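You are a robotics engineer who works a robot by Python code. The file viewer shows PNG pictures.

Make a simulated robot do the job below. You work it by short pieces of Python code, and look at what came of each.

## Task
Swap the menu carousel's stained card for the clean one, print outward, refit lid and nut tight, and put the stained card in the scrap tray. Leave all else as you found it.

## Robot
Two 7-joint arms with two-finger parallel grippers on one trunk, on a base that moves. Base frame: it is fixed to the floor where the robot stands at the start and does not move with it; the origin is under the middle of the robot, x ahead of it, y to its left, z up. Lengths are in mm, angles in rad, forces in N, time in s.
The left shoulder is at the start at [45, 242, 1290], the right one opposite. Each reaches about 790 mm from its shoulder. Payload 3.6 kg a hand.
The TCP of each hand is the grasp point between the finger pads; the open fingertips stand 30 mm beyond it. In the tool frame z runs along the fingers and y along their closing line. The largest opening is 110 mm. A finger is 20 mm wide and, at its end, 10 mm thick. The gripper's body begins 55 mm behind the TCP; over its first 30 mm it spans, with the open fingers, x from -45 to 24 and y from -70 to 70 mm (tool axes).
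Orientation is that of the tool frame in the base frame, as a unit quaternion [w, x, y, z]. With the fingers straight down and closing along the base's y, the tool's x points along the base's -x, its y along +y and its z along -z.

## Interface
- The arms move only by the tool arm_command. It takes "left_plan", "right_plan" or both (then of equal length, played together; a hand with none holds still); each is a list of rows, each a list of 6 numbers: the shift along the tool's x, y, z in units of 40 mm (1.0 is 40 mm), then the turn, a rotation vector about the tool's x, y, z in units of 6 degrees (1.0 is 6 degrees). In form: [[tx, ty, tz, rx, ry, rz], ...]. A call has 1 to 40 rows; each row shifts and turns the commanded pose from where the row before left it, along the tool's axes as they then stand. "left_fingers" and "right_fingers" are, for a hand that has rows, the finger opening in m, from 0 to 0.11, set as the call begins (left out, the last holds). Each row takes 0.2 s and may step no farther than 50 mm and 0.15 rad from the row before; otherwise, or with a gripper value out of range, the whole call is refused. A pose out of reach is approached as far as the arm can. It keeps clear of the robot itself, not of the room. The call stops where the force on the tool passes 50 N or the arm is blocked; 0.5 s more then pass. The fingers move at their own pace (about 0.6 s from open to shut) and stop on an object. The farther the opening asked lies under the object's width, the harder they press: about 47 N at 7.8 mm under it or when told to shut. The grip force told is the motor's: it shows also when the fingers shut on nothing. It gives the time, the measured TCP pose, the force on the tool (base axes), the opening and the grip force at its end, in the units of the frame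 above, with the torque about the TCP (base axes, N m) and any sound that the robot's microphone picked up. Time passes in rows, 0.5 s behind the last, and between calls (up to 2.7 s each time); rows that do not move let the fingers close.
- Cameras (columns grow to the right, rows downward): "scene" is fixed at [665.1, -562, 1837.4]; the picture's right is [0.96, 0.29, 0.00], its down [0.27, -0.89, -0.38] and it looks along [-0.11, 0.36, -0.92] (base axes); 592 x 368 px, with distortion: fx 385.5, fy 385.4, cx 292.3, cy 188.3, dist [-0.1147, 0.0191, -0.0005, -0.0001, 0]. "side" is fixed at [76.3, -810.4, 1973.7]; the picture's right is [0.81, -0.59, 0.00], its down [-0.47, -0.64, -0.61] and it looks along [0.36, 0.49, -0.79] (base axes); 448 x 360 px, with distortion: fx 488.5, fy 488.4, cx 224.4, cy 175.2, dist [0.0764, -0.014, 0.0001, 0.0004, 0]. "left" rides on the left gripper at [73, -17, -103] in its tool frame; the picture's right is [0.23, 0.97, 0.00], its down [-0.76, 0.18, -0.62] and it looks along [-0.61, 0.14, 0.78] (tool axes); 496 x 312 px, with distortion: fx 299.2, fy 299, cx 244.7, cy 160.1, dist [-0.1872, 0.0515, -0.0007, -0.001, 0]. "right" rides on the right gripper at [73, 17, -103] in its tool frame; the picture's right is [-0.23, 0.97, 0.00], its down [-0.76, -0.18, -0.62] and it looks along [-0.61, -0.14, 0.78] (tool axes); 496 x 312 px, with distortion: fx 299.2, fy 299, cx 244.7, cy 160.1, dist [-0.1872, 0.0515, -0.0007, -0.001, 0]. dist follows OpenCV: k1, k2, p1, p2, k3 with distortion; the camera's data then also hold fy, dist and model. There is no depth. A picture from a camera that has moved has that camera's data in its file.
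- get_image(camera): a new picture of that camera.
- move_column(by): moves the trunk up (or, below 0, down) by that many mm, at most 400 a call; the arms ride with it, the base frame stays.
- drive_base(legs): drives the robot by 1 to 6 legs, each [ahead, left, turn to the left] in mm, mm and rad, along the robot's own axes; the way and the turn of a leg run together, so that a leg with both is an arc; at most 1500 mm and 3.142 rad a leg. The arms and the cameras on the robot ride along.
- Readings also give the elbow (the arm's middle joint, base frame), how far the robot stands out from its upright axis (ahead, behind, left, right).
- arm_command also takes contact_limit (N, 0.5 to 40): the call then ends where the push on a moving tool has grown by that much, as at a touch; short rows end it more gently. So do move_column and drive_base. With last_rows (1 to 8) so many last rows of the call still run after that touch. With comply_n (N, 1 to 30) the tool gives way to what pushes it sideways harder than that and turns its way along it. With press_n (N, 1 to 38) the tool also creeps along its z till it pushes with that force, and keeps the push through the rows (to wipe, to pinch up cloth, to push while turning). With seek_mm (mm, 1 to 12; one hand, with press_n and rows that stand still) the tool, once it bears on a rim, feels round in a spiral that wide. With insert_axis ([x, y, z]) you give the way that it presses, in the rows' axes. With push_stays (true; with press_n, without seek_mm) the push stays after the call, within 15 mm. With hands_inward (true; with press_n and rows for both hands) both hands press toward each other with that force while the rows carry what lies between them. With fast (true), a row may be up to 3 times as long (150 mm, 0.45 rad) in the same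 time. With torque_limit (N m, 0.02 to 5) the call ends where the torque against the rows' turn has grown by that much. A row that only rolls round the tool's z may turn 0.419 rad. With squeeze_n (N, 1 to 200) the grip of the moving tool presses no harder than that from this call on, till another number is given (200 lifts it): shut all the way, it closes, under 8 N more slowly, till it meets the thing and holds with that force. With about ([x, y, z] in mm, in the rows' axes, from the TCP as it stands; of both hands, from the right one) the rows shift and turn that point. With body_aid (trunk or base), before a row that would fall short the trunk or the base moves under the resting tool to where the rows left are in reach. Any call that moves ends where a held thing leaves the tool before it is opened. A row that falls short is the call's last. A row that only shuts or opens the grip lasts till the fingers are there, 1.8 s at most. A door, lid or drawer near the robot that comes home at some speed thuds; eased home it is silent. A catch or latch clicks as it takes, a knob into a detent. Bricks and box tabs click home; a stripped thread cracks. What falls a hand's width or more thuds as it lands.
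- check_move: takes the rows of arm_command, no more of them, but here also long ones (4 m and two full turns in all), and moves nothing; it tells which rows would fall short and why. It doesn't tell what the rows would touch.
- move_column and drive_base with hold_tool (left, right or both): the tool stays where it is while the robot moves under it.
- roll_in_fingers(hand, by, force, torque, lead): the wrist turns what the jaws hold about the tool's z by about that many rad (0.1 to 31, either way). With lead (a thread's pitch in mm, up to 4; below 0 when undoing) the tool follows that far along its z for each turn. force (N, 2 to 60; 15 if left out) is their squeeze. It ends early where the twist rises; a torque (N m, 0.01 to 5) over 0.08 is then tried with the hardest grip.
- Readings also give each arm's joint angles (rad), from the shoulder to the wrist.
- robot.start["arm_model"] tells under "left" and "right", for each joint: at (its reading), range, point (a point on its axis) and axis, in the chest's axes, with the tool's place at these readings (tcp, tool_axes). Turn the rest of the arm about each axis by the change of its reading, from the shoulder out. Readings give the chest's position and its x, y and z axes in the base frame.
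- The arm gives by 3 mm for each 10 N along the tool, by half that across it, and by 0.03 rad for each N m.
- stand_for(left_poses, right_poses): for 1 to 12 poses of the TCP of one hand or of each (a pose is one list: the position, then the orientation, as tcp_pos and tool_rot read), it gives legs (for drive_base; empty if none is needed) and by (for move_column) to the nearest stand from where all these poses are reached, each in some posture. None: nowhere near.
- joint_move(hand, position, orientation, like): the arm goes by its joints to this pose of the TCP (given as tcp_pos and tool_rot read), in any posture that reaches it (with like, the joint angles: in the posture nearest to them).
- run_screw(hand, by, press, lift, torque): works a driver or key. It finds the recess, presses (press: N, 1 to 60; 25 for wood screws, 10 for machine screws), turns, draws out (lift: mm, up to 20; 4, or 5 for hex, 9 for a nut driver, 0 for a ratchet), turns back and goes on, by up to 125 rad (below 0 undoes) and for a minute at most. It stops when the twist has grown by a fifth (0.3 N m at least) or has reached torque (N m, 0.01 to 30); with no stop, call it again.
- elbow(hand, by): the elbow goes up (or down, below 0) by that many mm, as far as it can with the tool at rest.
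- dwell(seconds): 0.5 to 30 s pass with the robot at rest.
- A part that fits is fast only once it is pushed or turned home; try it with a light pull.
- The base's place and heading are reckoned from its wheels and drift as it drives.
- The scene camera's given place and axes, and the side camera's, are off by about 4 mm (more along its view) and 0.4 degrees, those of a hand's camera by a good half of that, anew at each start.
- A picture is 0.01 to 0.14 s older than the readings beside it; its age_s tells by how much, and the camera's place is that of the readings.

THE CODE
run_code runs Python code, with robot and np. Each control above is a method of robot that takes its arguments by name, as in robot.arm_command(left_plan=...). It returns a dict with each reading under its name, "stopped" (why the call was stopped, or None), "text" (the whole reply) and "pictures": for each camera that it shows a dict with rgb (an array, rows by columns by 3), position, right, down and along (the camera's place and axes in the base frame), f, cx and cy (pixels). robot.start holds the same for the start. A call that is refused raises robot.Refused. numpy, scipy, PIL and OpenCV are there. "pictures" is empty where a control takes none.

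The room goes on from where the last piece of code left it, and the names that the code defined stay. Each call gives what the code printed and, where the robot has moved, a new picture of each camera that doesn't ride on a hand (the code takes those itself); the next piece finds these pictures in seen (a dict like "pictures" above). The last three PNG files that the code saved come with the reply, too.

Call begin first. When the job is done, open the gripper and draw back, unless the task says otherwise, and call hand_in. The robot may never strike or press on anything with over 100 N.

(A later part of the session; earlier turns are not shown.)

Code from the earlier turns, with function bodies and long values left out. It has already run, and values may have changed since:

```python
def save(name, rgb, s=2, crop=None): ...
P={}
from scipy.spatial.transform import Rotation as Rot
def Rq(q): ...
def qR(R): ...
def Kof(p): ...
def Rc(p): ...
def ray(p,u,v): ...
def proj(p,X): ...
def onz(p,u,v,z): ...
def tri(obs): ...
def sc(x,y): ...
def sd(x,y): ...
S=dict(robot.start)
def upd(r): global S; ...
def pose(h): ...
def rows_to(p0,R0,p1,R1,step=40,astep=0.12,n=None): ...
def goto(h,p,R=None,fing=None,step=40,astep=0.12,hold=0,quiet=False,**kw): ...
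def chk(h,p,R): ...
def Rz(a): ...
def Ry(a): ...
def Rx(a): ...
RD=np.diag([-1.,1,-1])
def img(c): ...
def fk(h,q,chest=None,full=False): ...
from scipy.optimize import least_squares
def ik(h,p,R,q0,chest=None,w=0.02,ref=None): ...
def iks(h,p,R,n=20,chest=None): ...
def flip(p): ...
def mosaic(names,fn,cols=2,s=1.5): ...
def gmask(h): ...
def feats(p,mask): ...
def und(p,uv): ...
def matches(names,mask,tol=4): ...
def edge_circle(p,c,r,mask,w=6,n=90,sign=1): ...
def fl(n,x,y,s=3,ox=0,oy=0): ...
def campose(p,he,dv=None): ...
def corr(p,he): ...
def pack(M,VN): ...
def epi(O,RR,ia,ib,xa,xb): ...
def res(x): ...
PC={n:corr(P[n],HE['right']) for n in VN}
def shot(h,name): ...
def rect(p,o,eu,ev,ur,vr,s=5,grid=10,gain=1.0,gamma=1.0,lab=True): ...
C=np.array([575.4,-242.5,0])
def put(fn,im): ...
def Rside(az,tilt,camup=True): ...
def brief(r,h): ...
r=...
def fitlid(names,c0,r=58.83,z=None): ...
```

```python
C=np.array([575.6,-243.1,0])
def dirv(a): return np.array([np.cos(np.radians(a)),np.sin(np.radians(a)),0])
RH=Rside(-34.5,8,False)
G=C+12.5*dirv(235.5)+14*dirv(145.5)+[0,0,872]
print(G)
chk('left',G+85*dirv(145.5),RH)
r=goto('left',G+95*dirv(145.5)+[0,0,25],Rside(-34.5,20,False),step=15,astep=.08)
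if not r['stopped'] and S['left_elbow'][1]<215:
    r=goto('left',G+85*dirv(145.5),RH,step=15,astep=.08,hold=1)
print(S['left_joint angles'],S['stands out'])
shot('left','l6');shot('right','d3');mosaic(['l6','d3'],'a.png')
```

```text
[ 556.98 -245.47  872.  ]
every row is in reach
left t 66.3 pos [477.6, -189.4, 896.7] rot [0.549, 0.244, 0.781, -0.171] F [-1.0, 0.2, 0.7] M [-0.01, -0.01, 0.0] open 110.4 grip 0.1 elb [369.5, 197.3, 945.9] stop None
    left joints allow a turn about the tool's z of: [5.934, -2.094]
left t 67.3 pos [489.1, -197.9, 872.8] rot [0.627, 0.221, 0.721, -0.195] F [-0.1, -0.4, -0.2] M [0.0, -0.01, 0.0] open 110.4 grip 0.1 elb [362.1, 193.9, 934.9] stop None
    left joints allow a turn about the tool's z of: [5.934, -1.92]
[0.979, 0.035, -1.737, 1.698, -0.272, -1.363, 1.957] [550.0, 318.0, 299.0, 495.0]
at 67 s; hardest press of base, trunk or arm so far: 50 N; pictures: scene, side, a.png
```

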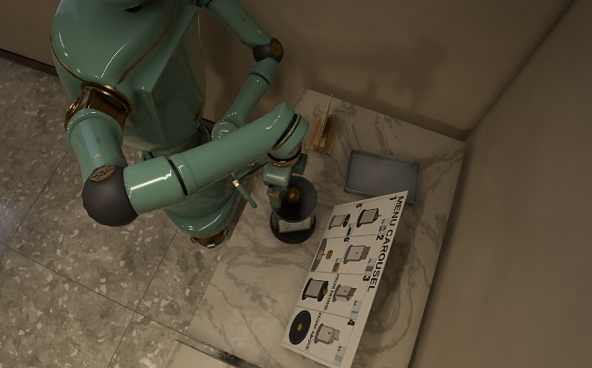

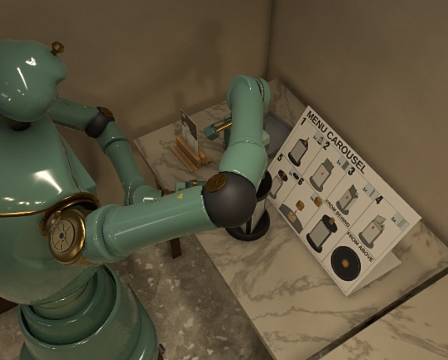

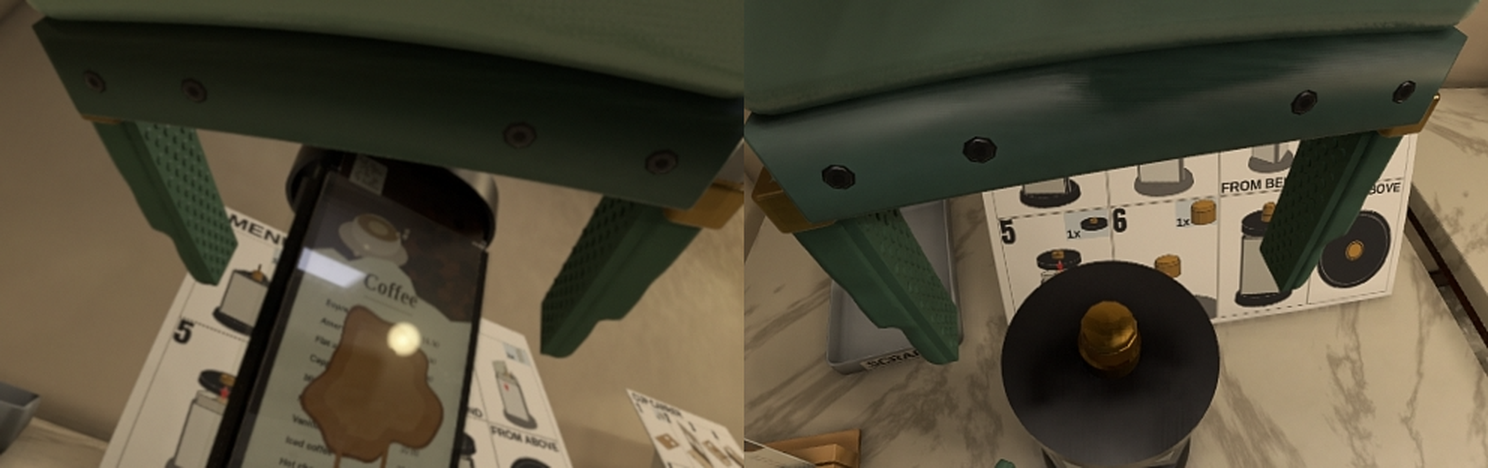

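```python
r=goto('left',G+30*dirv(145.5),RH,step=10,contact_limit=3)
if not r['stopped']:
    r=goto('left',G,RH,step=5,contact_limit=3,hold=2)
shot('left','l7');shot('right','d4');mosaic(['l7','d4'],'a.png')
def cmp(a,b):
    return np.abs(P[a]['rgb'].astype(float)-P[b]['rgb']).mean(2)
print(fitlid(['d3'],[575.6,-243.1,958.2],z=958.2),fitlid(['d4'],[575.6,-243.1,958.2],z=958.2),len(edge_circle(PC['d4'],[575.6,-243.1,958.2],58.83,gmask('right'),w=3)))
```

```text
left t 70.0 pos [532.7, -228.2, 871.7] rot [0.625, 0.224, 0.722, -0.194] F [0.6, 0.7, 0.5] M [-0.03, 0.03, 0.0] open 110.4 grip 0.2 elb [376.8, 160.8, 953.1] stop None
    left joints allow a turn about the tool's z of: [5.76, -1.745]
left t 71.7 pos [556.4, -245.5, 871.9] rot [0.625, 0.224, 0.723, -0.193] F [0.6, -1.1, 0.7] M [-0.03, -0.01, 0.03] open 110.4 grip 0.1 elb [379.1, 143.0, 963.9] stop None
    left joints allow a turn about the tool's z of: [5.76, -1.571]
(array([ 575.62, -242.51,  958.2 ]), np.float64(0.012506826145433081)) (array([ 575.62, -242.52,  958.2 ]), np.float64(0.014087587288635461)) 70
at 72 s; hardest press of base, trunk or arm so far: 50 N; pictures: scene, side, a.png
```

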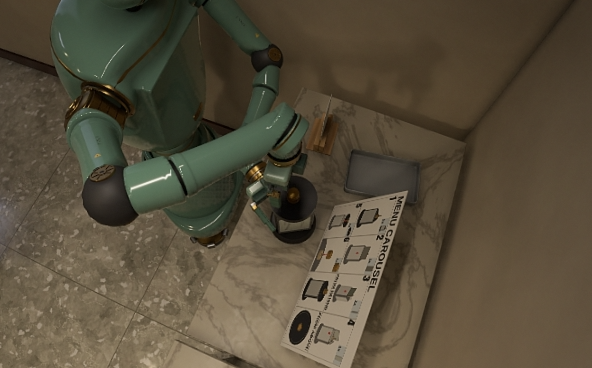

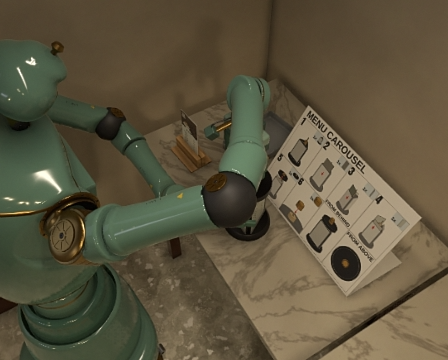

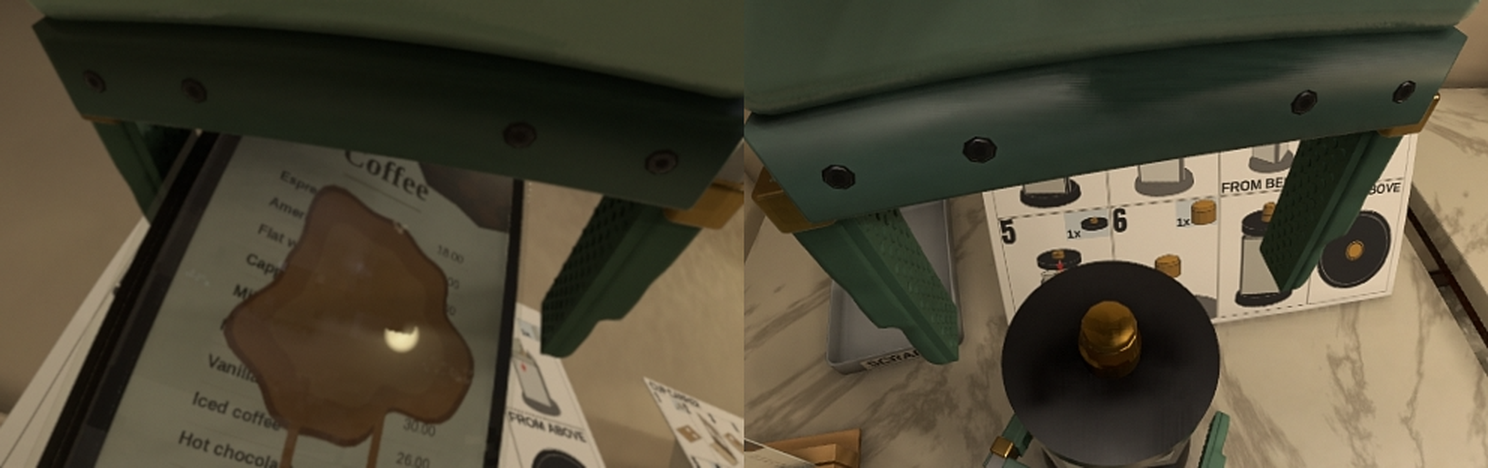

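```python
def grip(h,mm,n=3,**kw):
    r=upd(robot.arm_command(**{h+'_plan':[[0]*6]*n,h+'_fingers':mm/1000},**kw));brief(r,h);return r
grip('left',96,squeeze_n=6)
shot('right','d5');print(fitlid(['d5'],[575.6,-243.1,958.2],z=958.2))
grip('left',70,n=8,squeeze_n=6)
shot('right','d6');print(fitlid(['d6'],[575.6,-243.1,958.2],z=958.2))
shot('left','l8');mosaic(['l8','d6'],'a.png')
```

```text
left t 73.3 pos [557.1, -244.5, 871.0] rot [0.629, 0.225, 0.72, -0.191] F [1.1, 3.7, 0.8] M [0.02, 0.0, -0.02] open 96.0 grip 1.4 elb [381.3, 144.9, 965.1] stop None
    left joints allow a turn about the tool's z of: [5.76, -1.571]
(array([ 575.  , -242.78,  958.2 ]), np.float64(0.01527873842377403))
left t 75.3 pos [557.4, -244.0, 871.0] rot [0.629, 0.225, 0.719, -0.192] F [3.1, 2.8, 0.1] M [-0.09, -0.01, 0.2] open 94.3 grip 4.7 elb [378.0, 145.2, 961.7] stop None
    left joints allow a turn about the tool's z of: [5.76, -1.571]
(array([ 574.79, -242.85,  958.2 ]), np.float64(0.014378593512233806))
at 75 s; hardest press of base, trunk or arm so far: 50 N; pictures: scene, side, a.png
```

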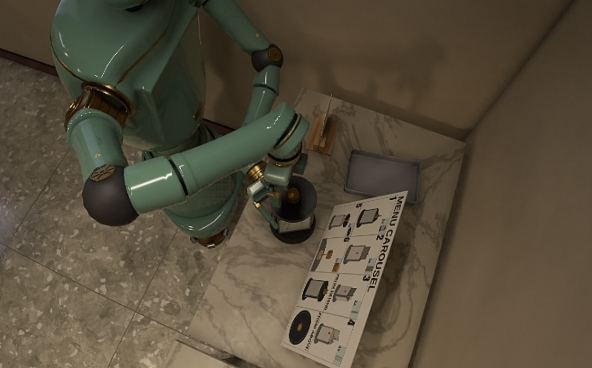

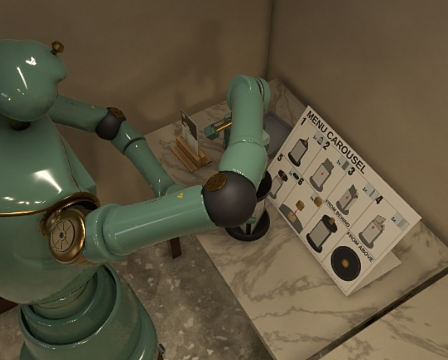

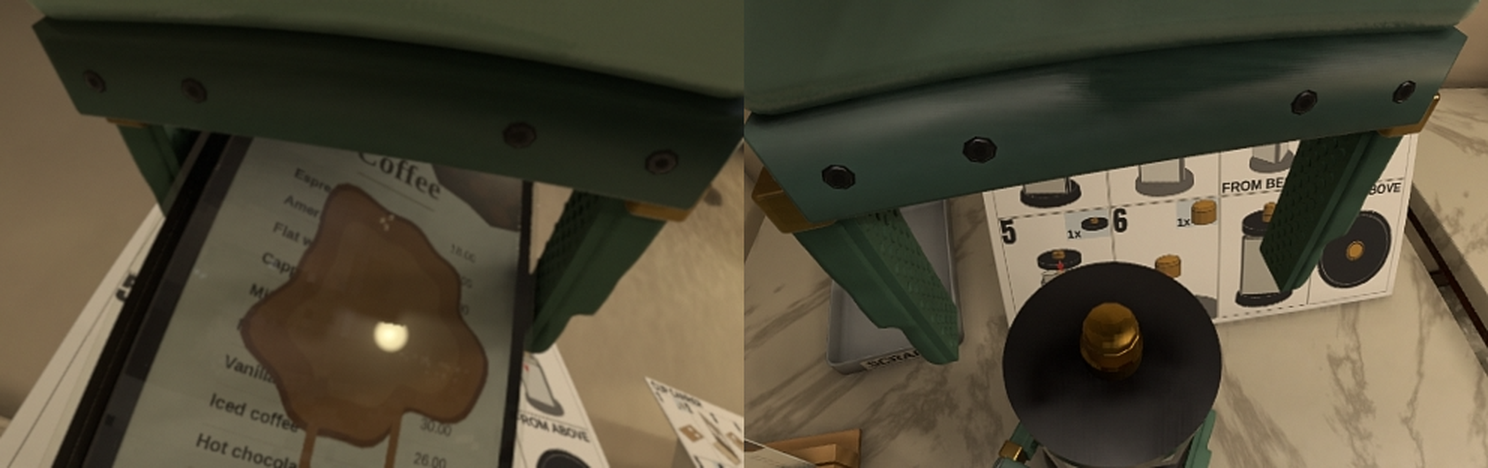

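```python
r=goto('left',pose('left')[0]+1.0*dirv(55.5),hold=3)
grip('left',70,n=8,squeeze_n=30)
shot('right','d7');print(fitlid(['d7'],[575.6,-243.1,958.2],z=958.2))
shot('left','l9');mosaic(['l9','d7'],'a.png')
```

```text
left t 76.2 pos [557.4, -244.0, 871.0] rot [0.628, 0.225, 0.72, -0.192] F [2.0, 4.2, 2.3] M [-0.03, -0.01, 0.19] open 94.3 grip 5.0 elb [378.0, 145.2, 961.7] stop None
    left joints allow a turn about the tool's z of: [5.76, -1.571]
left t 77.9 pos [557.4, -244.1, 871.0] rot [0.629, 0.223, 0.72, -0.19] F [1.4, 4.1, 1.0] M [-0.01, 0.01, -0.02] open 94.3 grip 27.2 elb [381.9, 140.6, 966.4] stop None
    left joints allow a turn about the tool's z of: [5.76, -1.571]
(array([ 574.65, -243.64,  958.2 ]), np.float64(0.013620190141651278))
at 78 s; hardest press of base, trunk or arm so far: 50 N; pictures: scene, side, a.png
```

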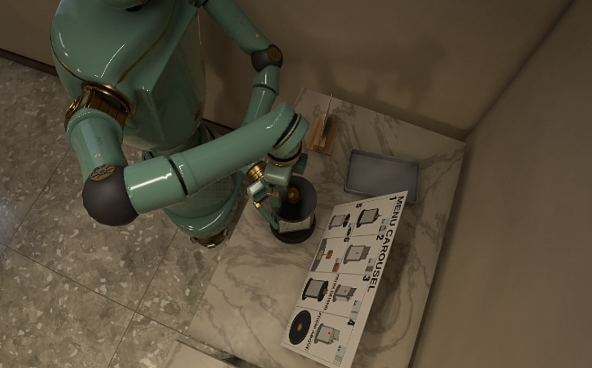

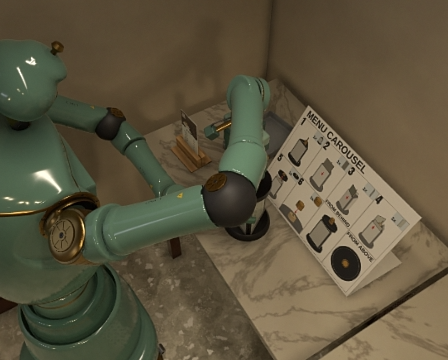

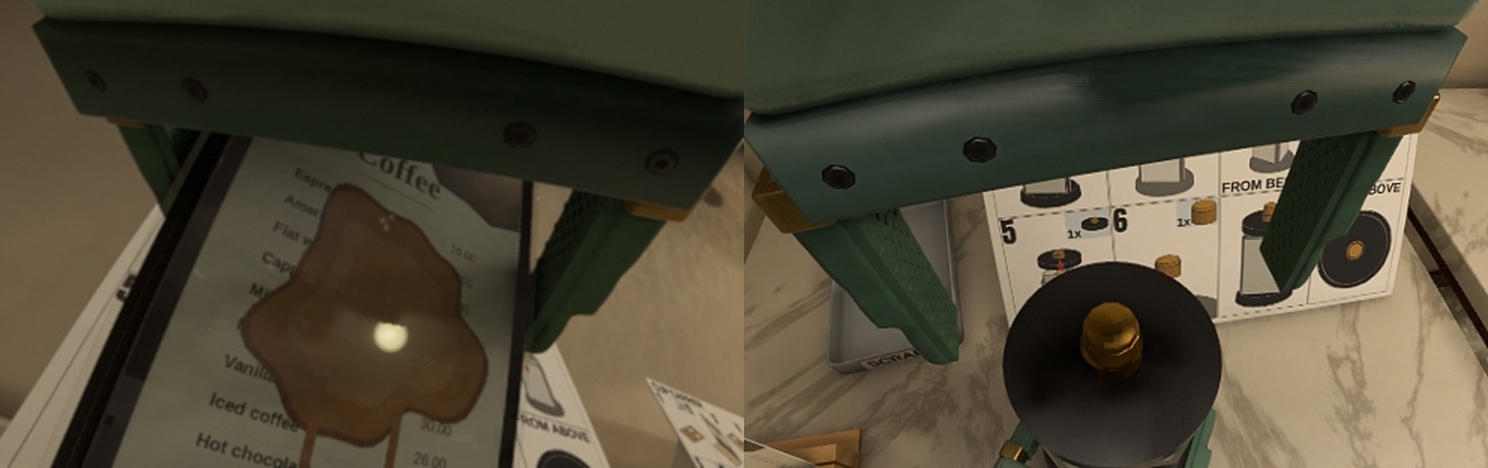

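```python
C=np.array([574.8,-243.4,0])
CMD={}
def sync(h): CMD[h]=pose(h)
def go(h,p=None,R=None,fing=None,step=40,astep=0.12,hold=0,quiet=False,d=None,**kw):
    p0,R0=CMD[h]
    if R is None: R=R0
    p=p0+np.array(d,float) if p is None else np.array(p,float)
    rows=rows_to(p0,R0,p,R,step,astep)+[[0]*6]*hold
    a={h+'_plan':rows}
    if fing is not None: a[h+'_fingers']=fing/1000
    r=upd(robot.arm_command(**a,**kw))
    pm,Rm=pose(h)
    if r['stopped'] or 'out of reach' in r['text'] or any(k in kw for k in ['press_n','comply_n']): sync(h)
    else: CMD[h]=(p,R)
    if not quiet:
        brief(r,h);print('    err',pm-p,np.degrees(Rot.from_matrix(Rm@R.T).as_rotvec()))
    return r
sync('right');sync('left')
go('right',C+[0,0,1050],RD,fing=50,hold=1);shot('right','e0')
go('right',C+[0,0,1035],RD,hold=1);shot('right','e1')
print(fitlid(['e0'],C+[0,0,958.2],z=958.2),fitlid(['e1'],C+[0,0,958.2],z=958.2))
go('right',C+[0,0,1008],RD,step=8,contact_limit=4,hold=1);shot('right','e2')
save('a.png',(255*(flip(P['e2'])/255)**.7).astype(np.uint8),5,(120,100,380,312))
```

```text
right t 79.2 pos [575.2, -243.5, 1048.6] rot [0.0, 0.001, 1.0, 0.001] F [0.2, 0.0, 0.4] M [-0.03, -0.01, 0.01] open 49.5 grip 0.0 elb [369.7, -444.4, 1287.1] stop None
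    right joints allow a turn about the tool's z of: [1.92, -5.236]
    err [ 0.4 -0.1 -1.4] [ 0.11  0.   -0.11]
right t 79.8 pos [574.3, -244.9, 1034.7] rot [0.0, 0.001, 1.0, 0.001] F [0.1, -0.1, -0.1] M [0.01, 0.0, -0.03] open 49.5 grip 0.1 elb [370.0, -444.8, 1283.0] stop None
    right joints allow a turn about the tool's z of: [1.92, -5.236]
    err [-0.5 -1.5 -0.3] [ 0.11  0.   -0.11]
(array([ 575.16, -243.19,  958.2 ]), np.float64(0.009157388569896341)) (array([ 575.42, -241.96,  958.2 ]), np.float64(0.1498969174258633))
right t 81.2 pos [575.2, -243.8, 1007.7] rot [0.0, 0.001, 1.0, 0.001] F [0.6, 1.0, 1.3] M [0.0, 0.04, -0.03] open 49.5 grip 0.1 elb [374.7, -446.6, 1274.0] stop None
    right joints allow a turn about the tool's z of: [1.92, -5.236]
    err [ 0.4 -0.4 -0.3] [ 0.11  0.   -0.11]
at 81 s; hardest press of base, trunk or arm so far: 50 N; pictures: scene, side, a.png
```

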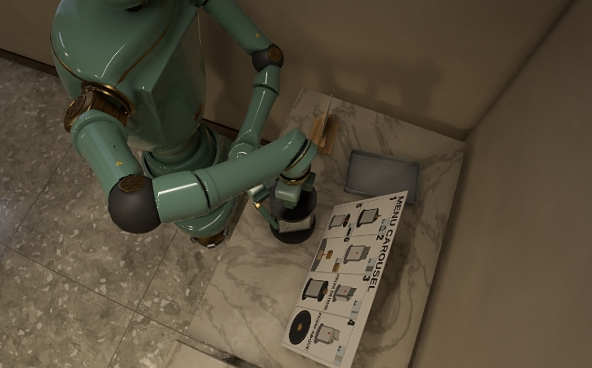

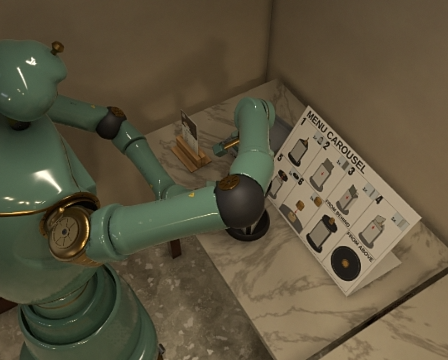

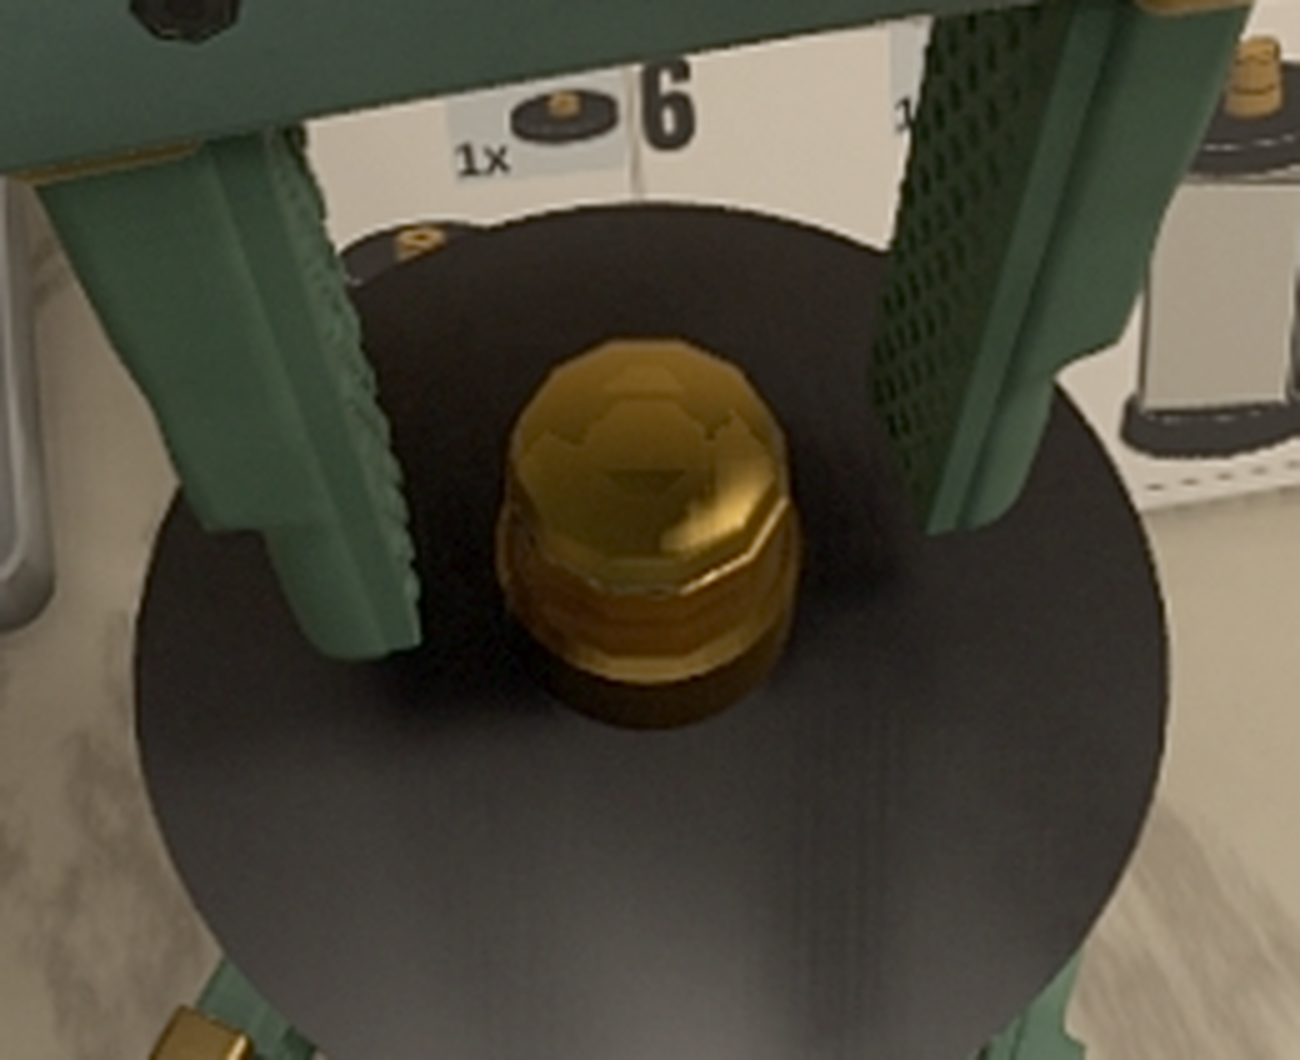

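```python
p0,R0=pose('right')
put('a.png',np.hstack([rect(PC['e2'],[p0[0],p0[1],z],[0,-1,0],[1,0,0],(-45,45),(-35,35),8,gamma=.6) for z in [p0[2]-30,991]]))
print(fitlid(['e2'],C+[0,0,958.2],z=958.2))
```

```text
(array([ 574.69, -241.82,  958.2 ]), np.float64(0.04103756849473683))
at 81 s; hardest press of base, trunk or arm so far: 50 N; pictures: a.png
```

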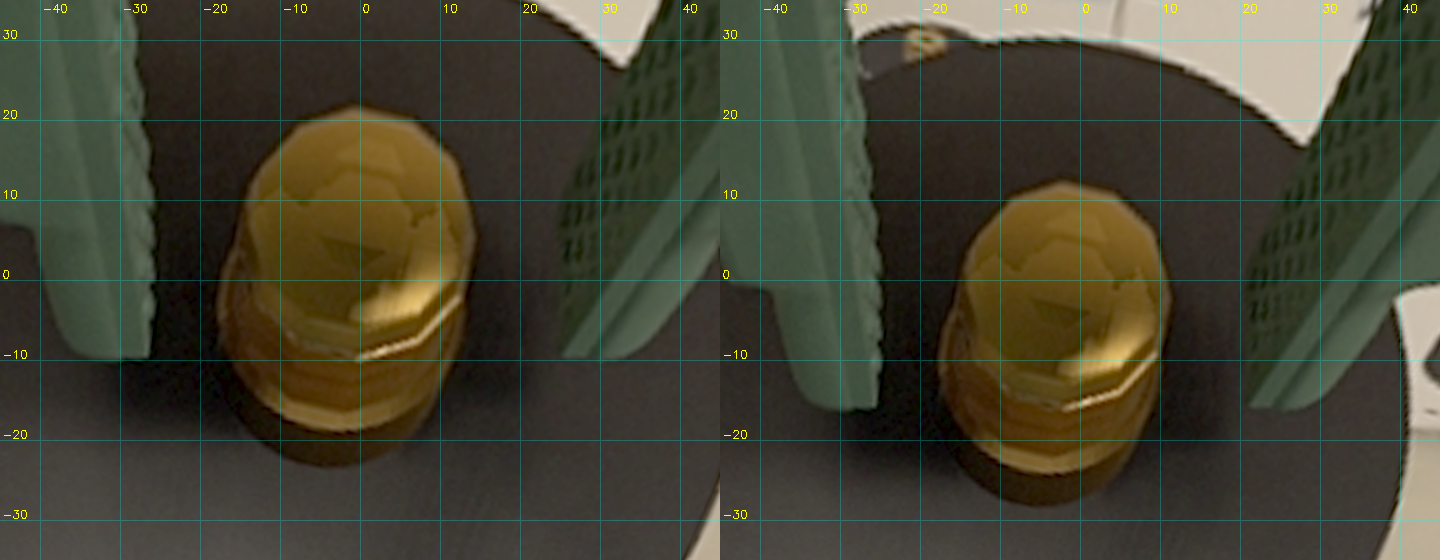

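```python
go('right',d=[-0.6,1.4,-0.5],R=Rz(-17)@RD,hold=1)
grip('right',10,n=8,squeeze_n=40)
shot('right','e3');shot('left','l10')
for i in range(4):
    r=go('right',R=Rz(-17+4*(i+1))@RD,hold=3,quiet=True);print(i,S['right_moment'],S['right_ft_force'],S['left_moment'],S['right_opening'],r['stopped'])
shot('right','e4');shot('left','l11');mosaic(['e3','e4','l10','l11'],'a.png')
```

```text
right t 82.2 pos [573.8, -242.8, 1009.7] rot [0.003, 0.15, 0.989, 0.002] F [0.5, -0.2, 0.1] M [0.0, -0.03, 0.02] open 49.5 grip 0.1 elb [375.9, -441.5, 1270.6] stop None
    right joints allow a turn about the tool's z of: [1.571, -5.411]
    err [-0.4 -0.8  2.2] [ 0.18 -0.37 -0.25]
right t 84.8 pos [573.9, -242.9, 1010.1] rot [0.002, 0.15, 0.989, 0.001] F [-2.7, -2.0, 2.1] M [-0.01, 0.0, 0.02] open 26.5 grip 37.2 elb [377.2, -442.4, 1270.2] stop None
    right joints allow a turn about the tool's z of: [1.571, -5.411]
Traceback (most recent call last):
  File "code34", line 6, in <module>
    r=go('right',R=Rz(-17+4*(i+1))@RD,hold=3,quiet=True);print(i,S['right_moment'],S['right_ft_force'],S['left_moment'],S['right_opening'],r['stopped'])
  File "code32", line 9, in go
    rows=rows_to(p0,R0,p,R,step,astep)+[[0]*6]*hold
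         ~~~~~~~^^^^^^^^^^^^^^^^^^^^^^
  File "code3", line 14, in rows_to
    if n is None: n=max(1,int(np.ceil(max(np.linalg.norm(p1-p0)/step,np.linalg.norm(rv)/astep))))
                          ~~~^^^^^^^^^^^^^^^^^^^^^^^^^^^^^^^^^^^^^^^^^^^^^^^^^^^^^^^^^^^^^^^^^^^
ValueError: cannot convert float NaN to integer
at 85 s; hardest press of base, trunk or arm so far: 50 N; pictures: scene, side
```

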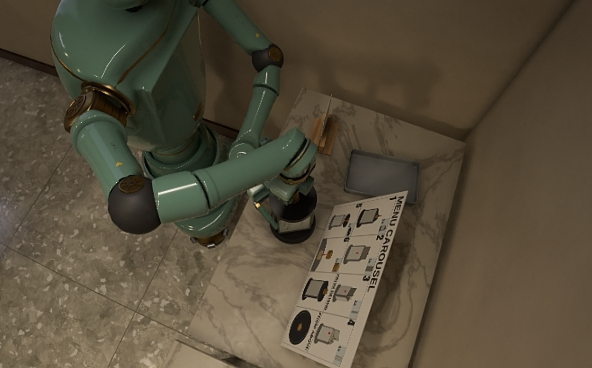

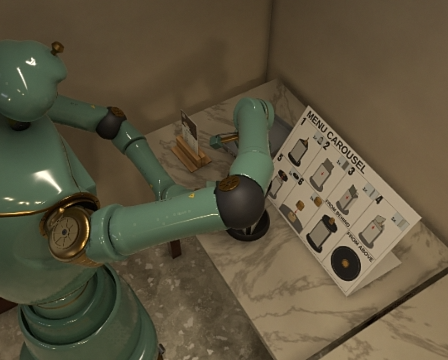

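```python
def go(h,p=None,R=None,fing=None,step=40,astep=0.12,hold=0,quiet=False,d=(0,0,0),**kw):
    p0,R0=CMD[h]
    if R is None: R=R0
    p=p0+np.array(d,float) if p is None else np.array(p,float)
    rows=rows_to(p0,R0,p,R,step,astep)+[[0]*6]*hold
    a={h+'_plan':rows}
    if fing is not None: a[h+'_fingers']=fing/1000
    r=upd(robot.arm_command(**a,**kw))
    pm,Rm=pose(h)
    if r['stopped'] or 'out of reach' in r['text'] or any(k in kw for k in ['press_n','comply_n']): sync(h)
    else: CMD[h]=(p,R)
    if not quiet:
        brief(r,h);print('    err',pm-p,np.degrees(Rot.from_matrix(Rm@R.T).as_rotvec()))
    return r
for i in range(6):
    r=go('right',R=Rz(-17+2.5*(i+1))@RD,hold=2,quiet=True);print(i,S['right_tcp_pos'],S['right_moment'],S['right_ft_force'],S['left_moment'],S['right_opening'],r['stopped'])
    if r['stopped']: break
shot('right','e4');shot('left','l11');mosaic(['e3','e4','l10','l11'],'a.png')
```

```text
0 [574.3, -243.0, 1010.1] [-0.05, -0.01, -0.1] [-0.6, -0.7, 1.4] [-0.08, -0.07, 0.24] 26.5 None
1 [574.2, -242.9, 1010.1] [-0.04, 0.01, -0.09] [-1.6, -4.0, 1.3] [-0.13, -0.02, 0.02] 26.5 None
2 [574.2, -242.9, 1010.1] [-0.03, 0.0, -0.13] [-2.0, -1.3, 1.4] [0.05, 0.01, 0.52] 26.5 None
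3 [574.1, -242.9, 1010.1] [0.0, 0.02, -0.11] [-0.5, -3.6, 3.5] [-0.2, 0.04, -0.09] 26.5 None
4 [574.2, -242.9, 1010.0] [-0.22, 0.01, -0.13] [-1.5, -3.8, 0.8] [-0.01, 0.07, 0.48] 26.5 None
5 [574.2, -242.9, 1010.0] [-0.01, 0.0, -0.09] [-1.0, -5.5, 4.2] [-0.26, 0.01, 0.07] 26.5 None
at 89 s; hardest press of base, trunk or arm so far: 50 N; pictures: scene, side, a.png
```

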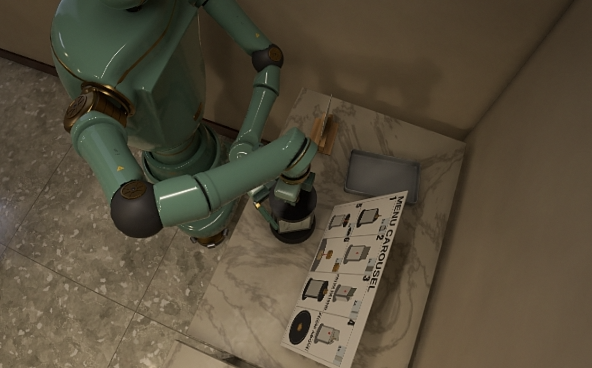

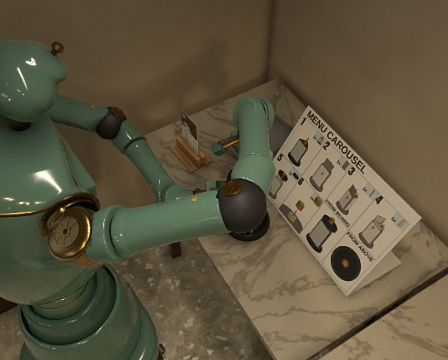

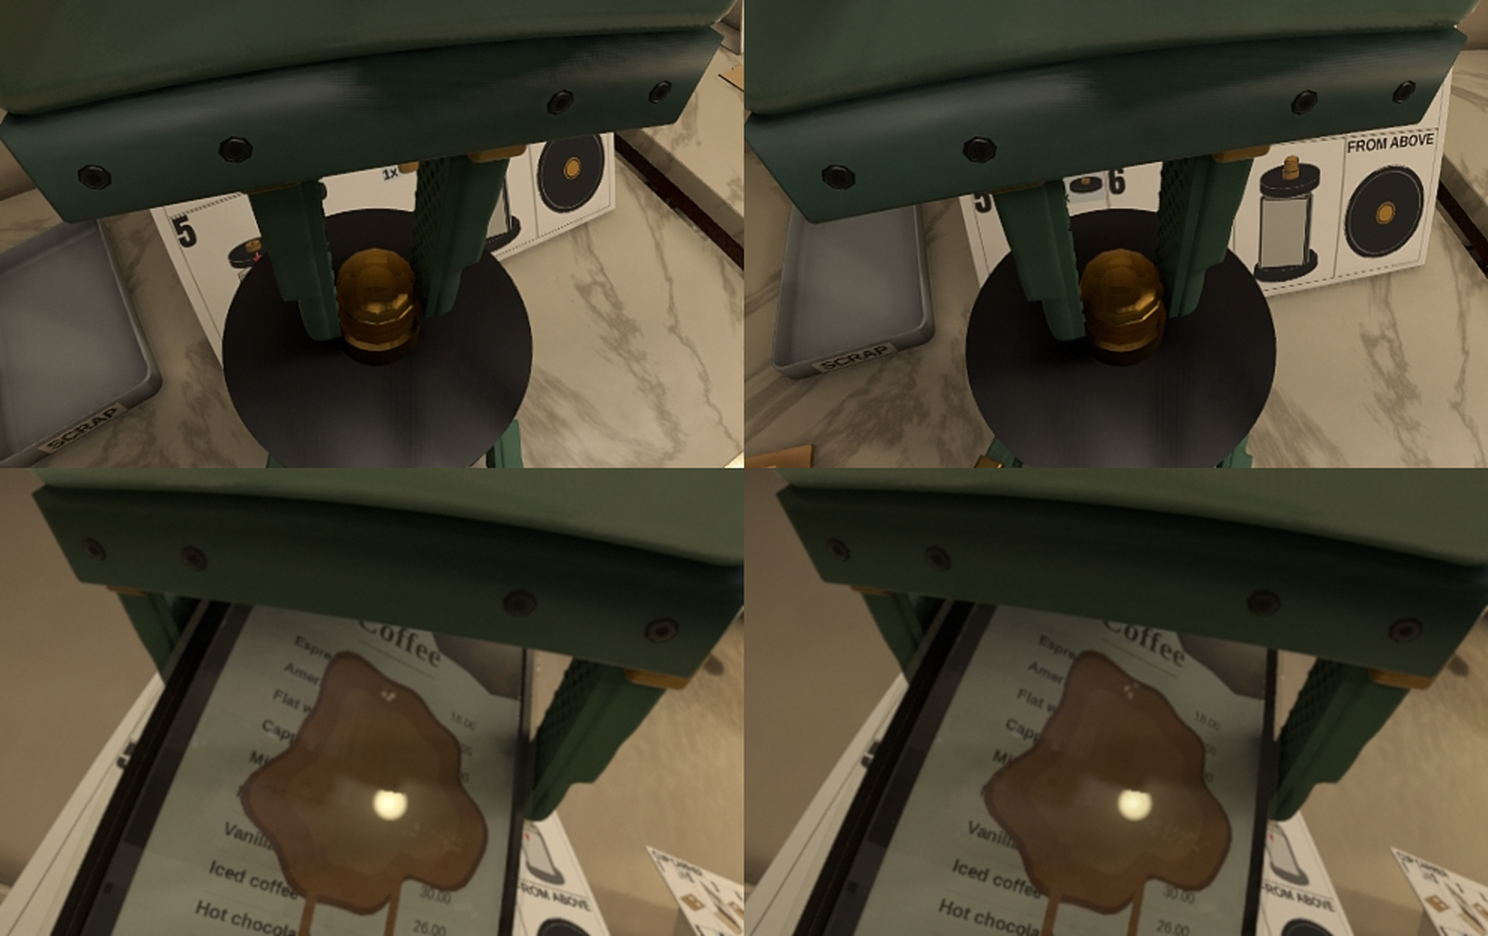

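```python
r=upd(robot.roll_in_fingers(hand='right',by=-6.3,force=20,lead=-1.25));brief(r,'right');print(r.keys());sync('right')
shot('right','e5');save('a.png',(255*(flip(P['e5'])/255)**.7).astype(np.uint8),5,(120,100,380,312))
```

```text
right t 110.8 pos [574.8, -244.0, 1009.5] rot [-0.001, 1.0, -0.01, -0.002] F [0.2, 0.7, -1.0] M [0.0, -0.01, 0.0] open 41.5 grip 0.1 elb [391.4, -461.2, 1159.5] stop None
    fingers rolled: -6.301 | strokes: 3
dict_keys(['stopped', 'text', 'time_s', 'left_tcp_pos', 'left_tool_rot', 'left_ft_force', 'left_mean force', 'left_moment', 'left_opening', 'left_grip_force', 'left_joint angles', 'left_elbow', 'right_tcp_pos', 'right_tool_rot', 'right_ft_force', 'right_mean force', 'right_moment', 'right_opening', 'right_grip_force', 'right_joint angles', 'right_elbow', 'trunk travel left (down, up)', 'robot x, y, heading', 'stands out', 'chest position', 'chest axes', 'hardest press of base, trunk or arm so far', 'stops so far', 'fingers rolled', 'strokes', 'pictures'])
at 111 s; hardest press of base, trunk or arm so far: 50 N; pictures: scene, side, a.png
```

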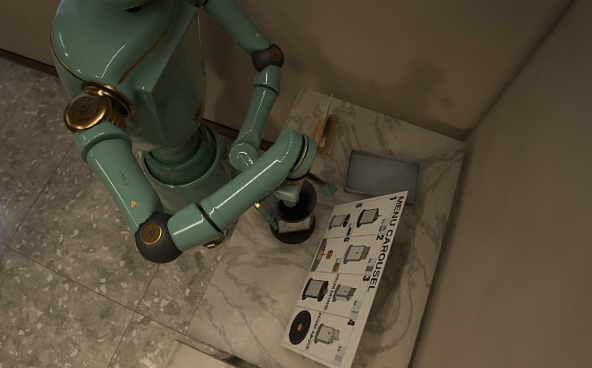

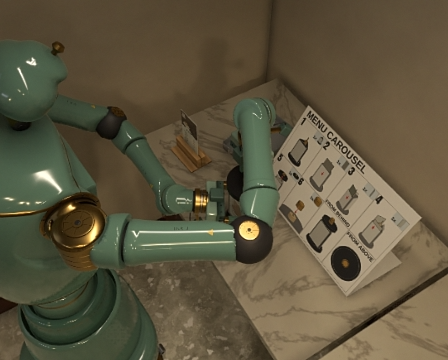

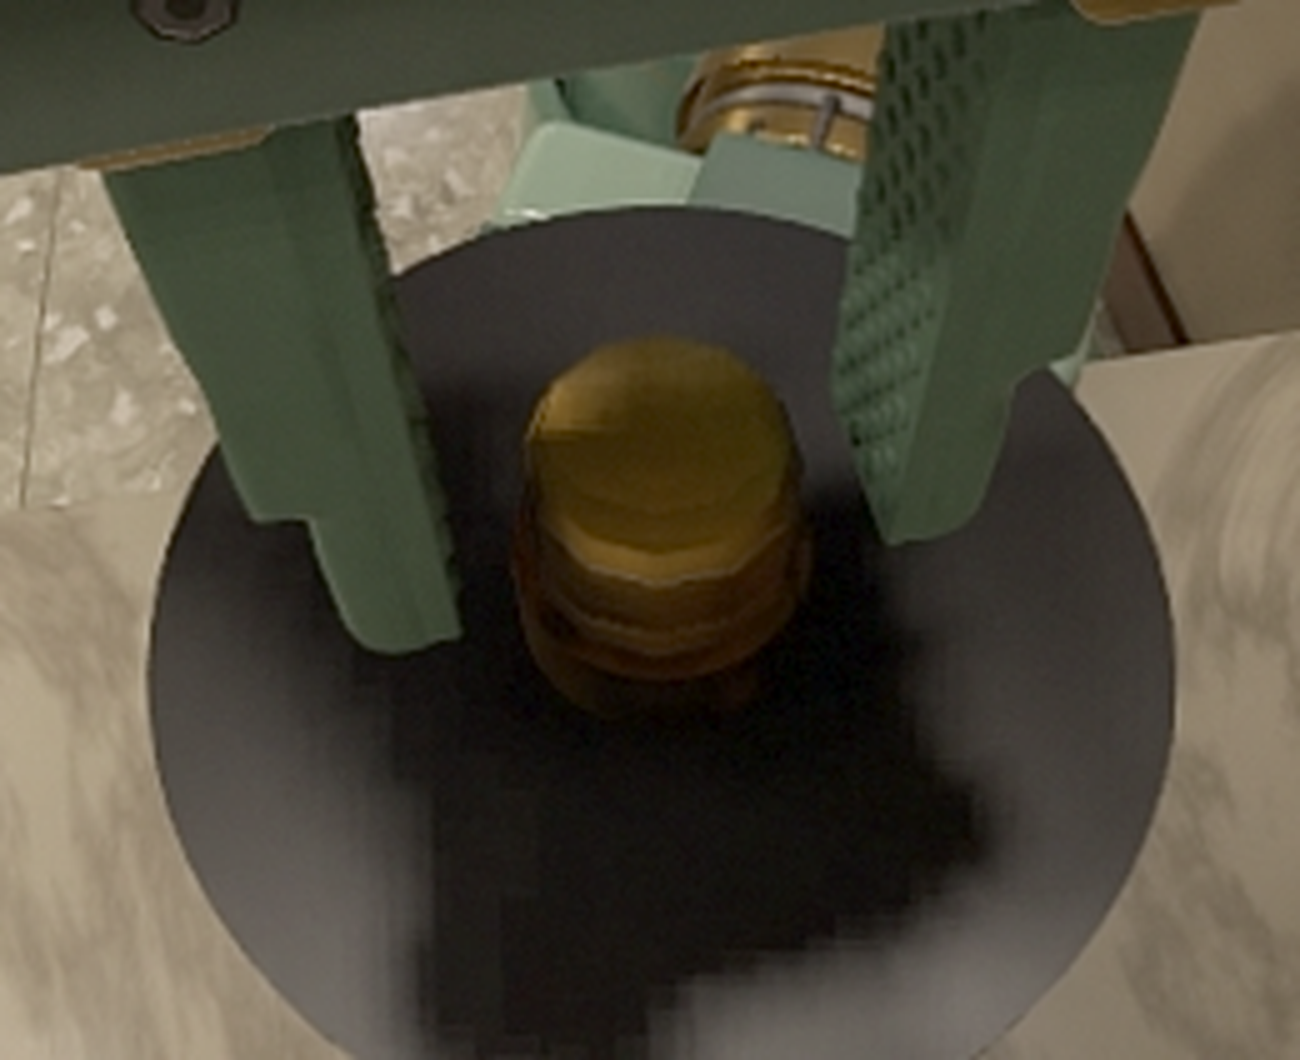

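```python
print(S['right_joint angles'])
r=upd(robot.roll_in_fingers(hand='right',by=-12.6,force=20,lead=-1.25));brief(r,'right');sync('right');print(S['right_joint angles'])
shot('right','e6');save('a.png',(255*(flip(P['e6'])/255)**.7).astype(np.uint8),5,(120,100,380,312))
```

```text
[1.752, 0.749, -1.44, 1.721, 2.32, -2.107, -1.429]
right t 166.2 pos [573.6, -243.9, 1011.6] rot [-0.002, 1.0, 0.017, -0.003] F [-0.3, 0.0, -0.2] M [0.02, -0.01, 0.0] open 41.5 grip 0.0 elb [389.4, -464.3, 1164.0] stop None
    fingers rolled: -12.601 | strokes: 6
[1.754, 0.749, -1.435, 1.717, 2.335, -2.117, -1.48]
at 166 s; hardest press of base, trunk or arm so far: 50 N; pictures: scene, side, a.png
```

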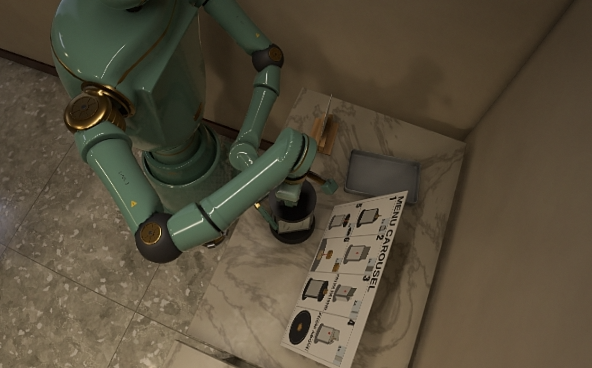

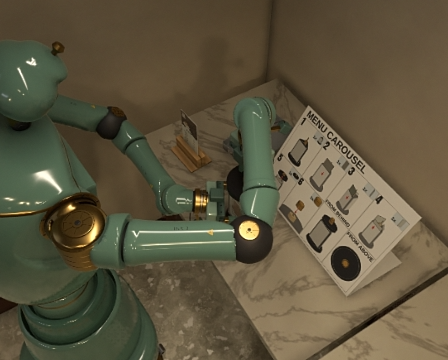

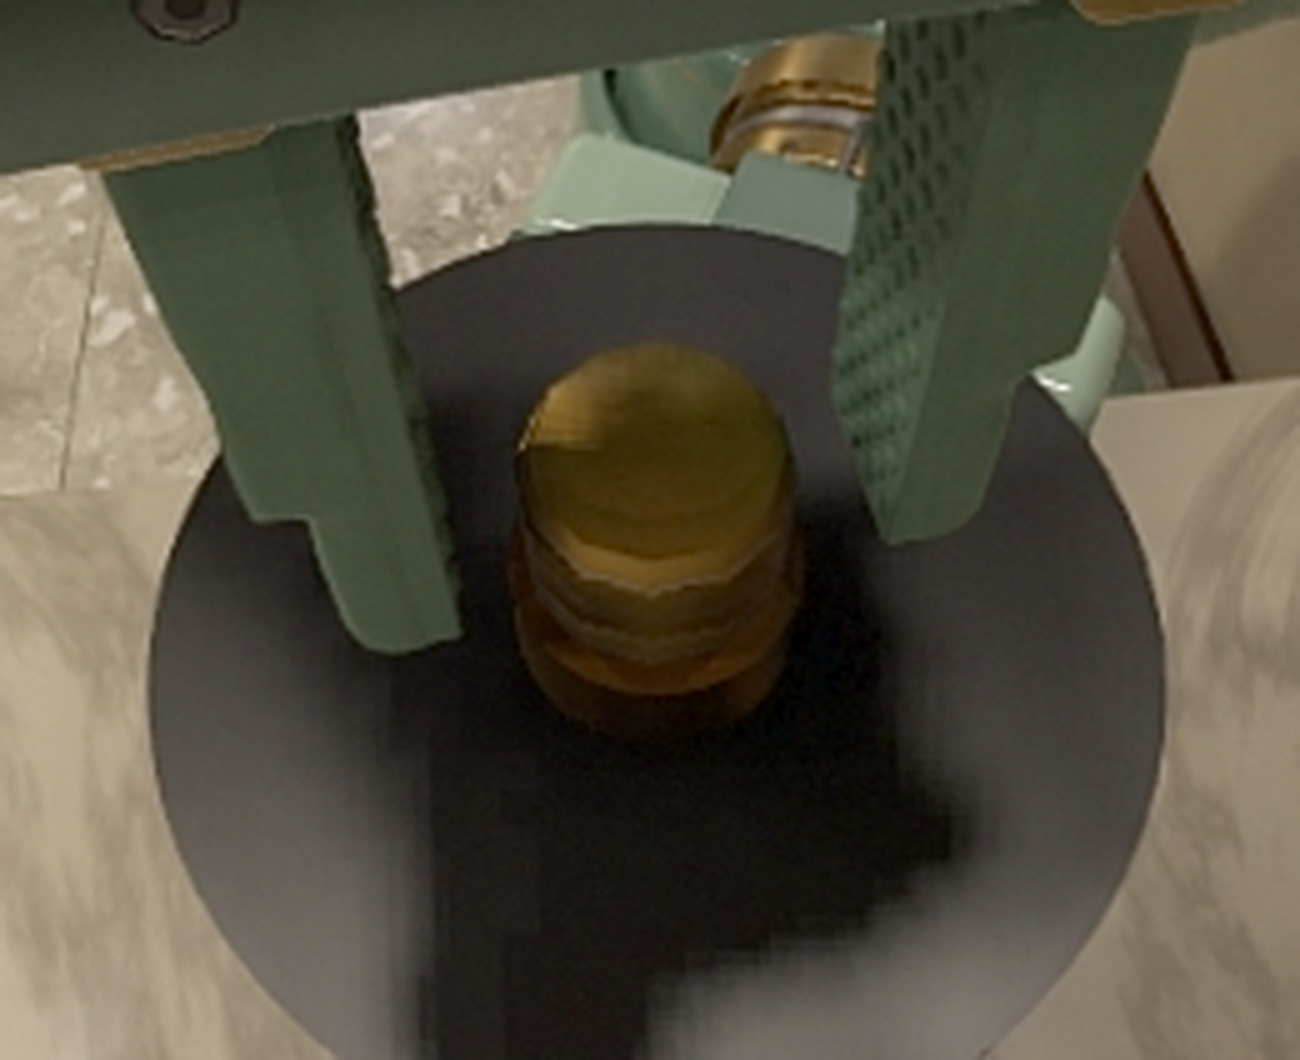

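```python
r=upd(robot.roll_in_fingers(hand='right',by=-18.8,force=20,lead=-1.1));brief(r,'right');sync('right');print(S['right_joint angles'])
shot('right','e7');save('a.png',(255*(flip(P['e7'])/255)**.7).astype(np.uint8),5,(120,100,380,312))
```

```text
right t 210.1 pos [574.3, -244.2, 1020.5] rot [-0.001, 0.69, 0.724, -0.003] F [-0.9, -0.1, -0.4] M [-0.02, -0.02, 0.01] open 26.3 grip 18.3 elb [395.9, -454.6, 1116.8] stop it has come off its thread and is still held
    fingers rolled: -10.996 | strokes: 5 | stopped: it has come off its thread and is still held
[1.545, 0.689, -1.114, 1.712, 2.428, -2.478, -2.822]
at 210 s; hardest press of base, trunk or arm so far: 50 N; pictures: scene, side, a.png
```

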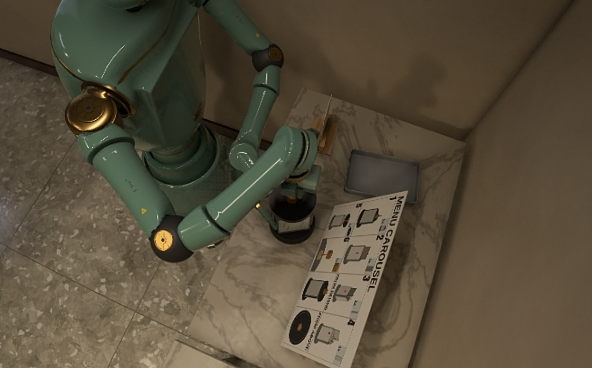

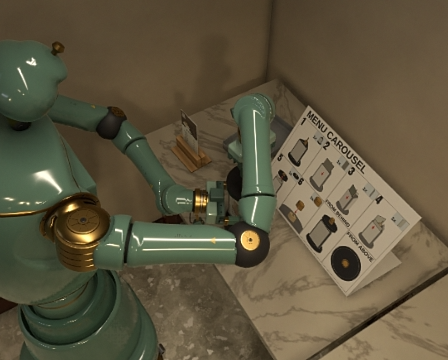

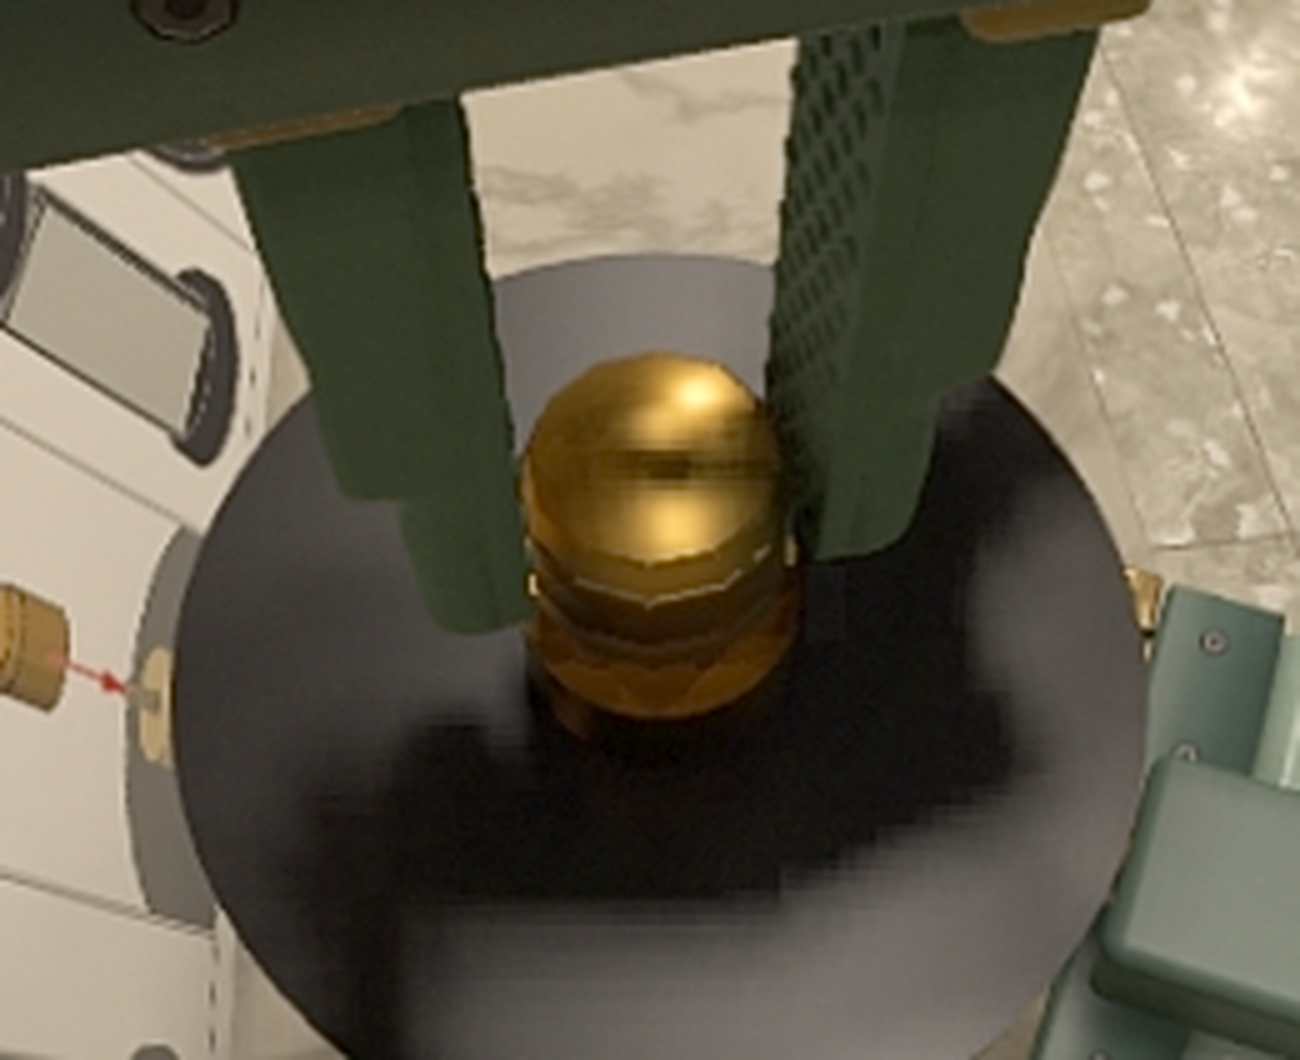

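```python
NUT_OFF=pose('right');print(NUT_OFF)
r=go('right',d=[0,0,25],step=5,contact_limit=4,hold=1)
shot('right','e8')
if not r['stopped']:
    go('right',d=[0,0,30],step=10)
    go('right',R=Rz(180)@RD,quiet=True,astep=.14)
    go('right',R=Rz(90)@RD,hold=1,astep=.14)
shot('right','e9');mosaic(['e8','e9'],'a.png');print(S['right_joint angles'])
```

```text
(array([ 574.3, -244.2, 1020.5]), array([[-0.05,  1.  , -0.01],
       [ 1.  ,  0.05, -0.  ],
       [-0.  , -0.01, -1.  ]]))
right t 211.5 pos [574.6, -243.5, 1043.8] rot [-0.003, 0.691, 0.723, -0.003] F [-0.2, 0.1, -1.4] M [-0.01, 0.02, 0.01] open 26.4 grip 35.7 elb [397.4, -447.7, 1140.7] stop None
    right joints allow a turn about the tool's z of: [6.283, -0.349]
    err [ 0.3  0.7 -1.7] [ 0.16  0.17 -0.16]
right t 212.5 pos [574.4, -242.0, 1076.2] rot [-0.002, 0.69, 0.724, -0.002] F [1.0, -0.4, -0.7] M [0.03, 0.0, 0.0] open 26.4 grip 36.8 elb [400.9, -451.3, 1163.7] stop None
    right joints allow a turn about the tool's z of: [6.283, -0.524]
    err [0.1 2.2 0.7] [ 0.16  0.   -0.  ]
right t 218.1 pos [573.6, -243.3, 1074.8] rot [-0.001, 0.709, -0.705, -0.001] F [0.1, -0.5, -1.1] M [0.02, -0.02, -0.04] open 26.4 grip 36.4 elb [372.1, -454.7, 1268.8] stop None
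    right joints allow a turn about the tool's z of: [3.491, -3.665]
    err [-0.7  0.9 -0.7] [ 0.16 -0.    0.32]
[2.238, 0.7, -1.915, 1.667, 2.522, -1.841, -0.101]
at 218 s; hardest press of base, trunk or arm so far: 50 N; pictures: scene, side, a.png
```

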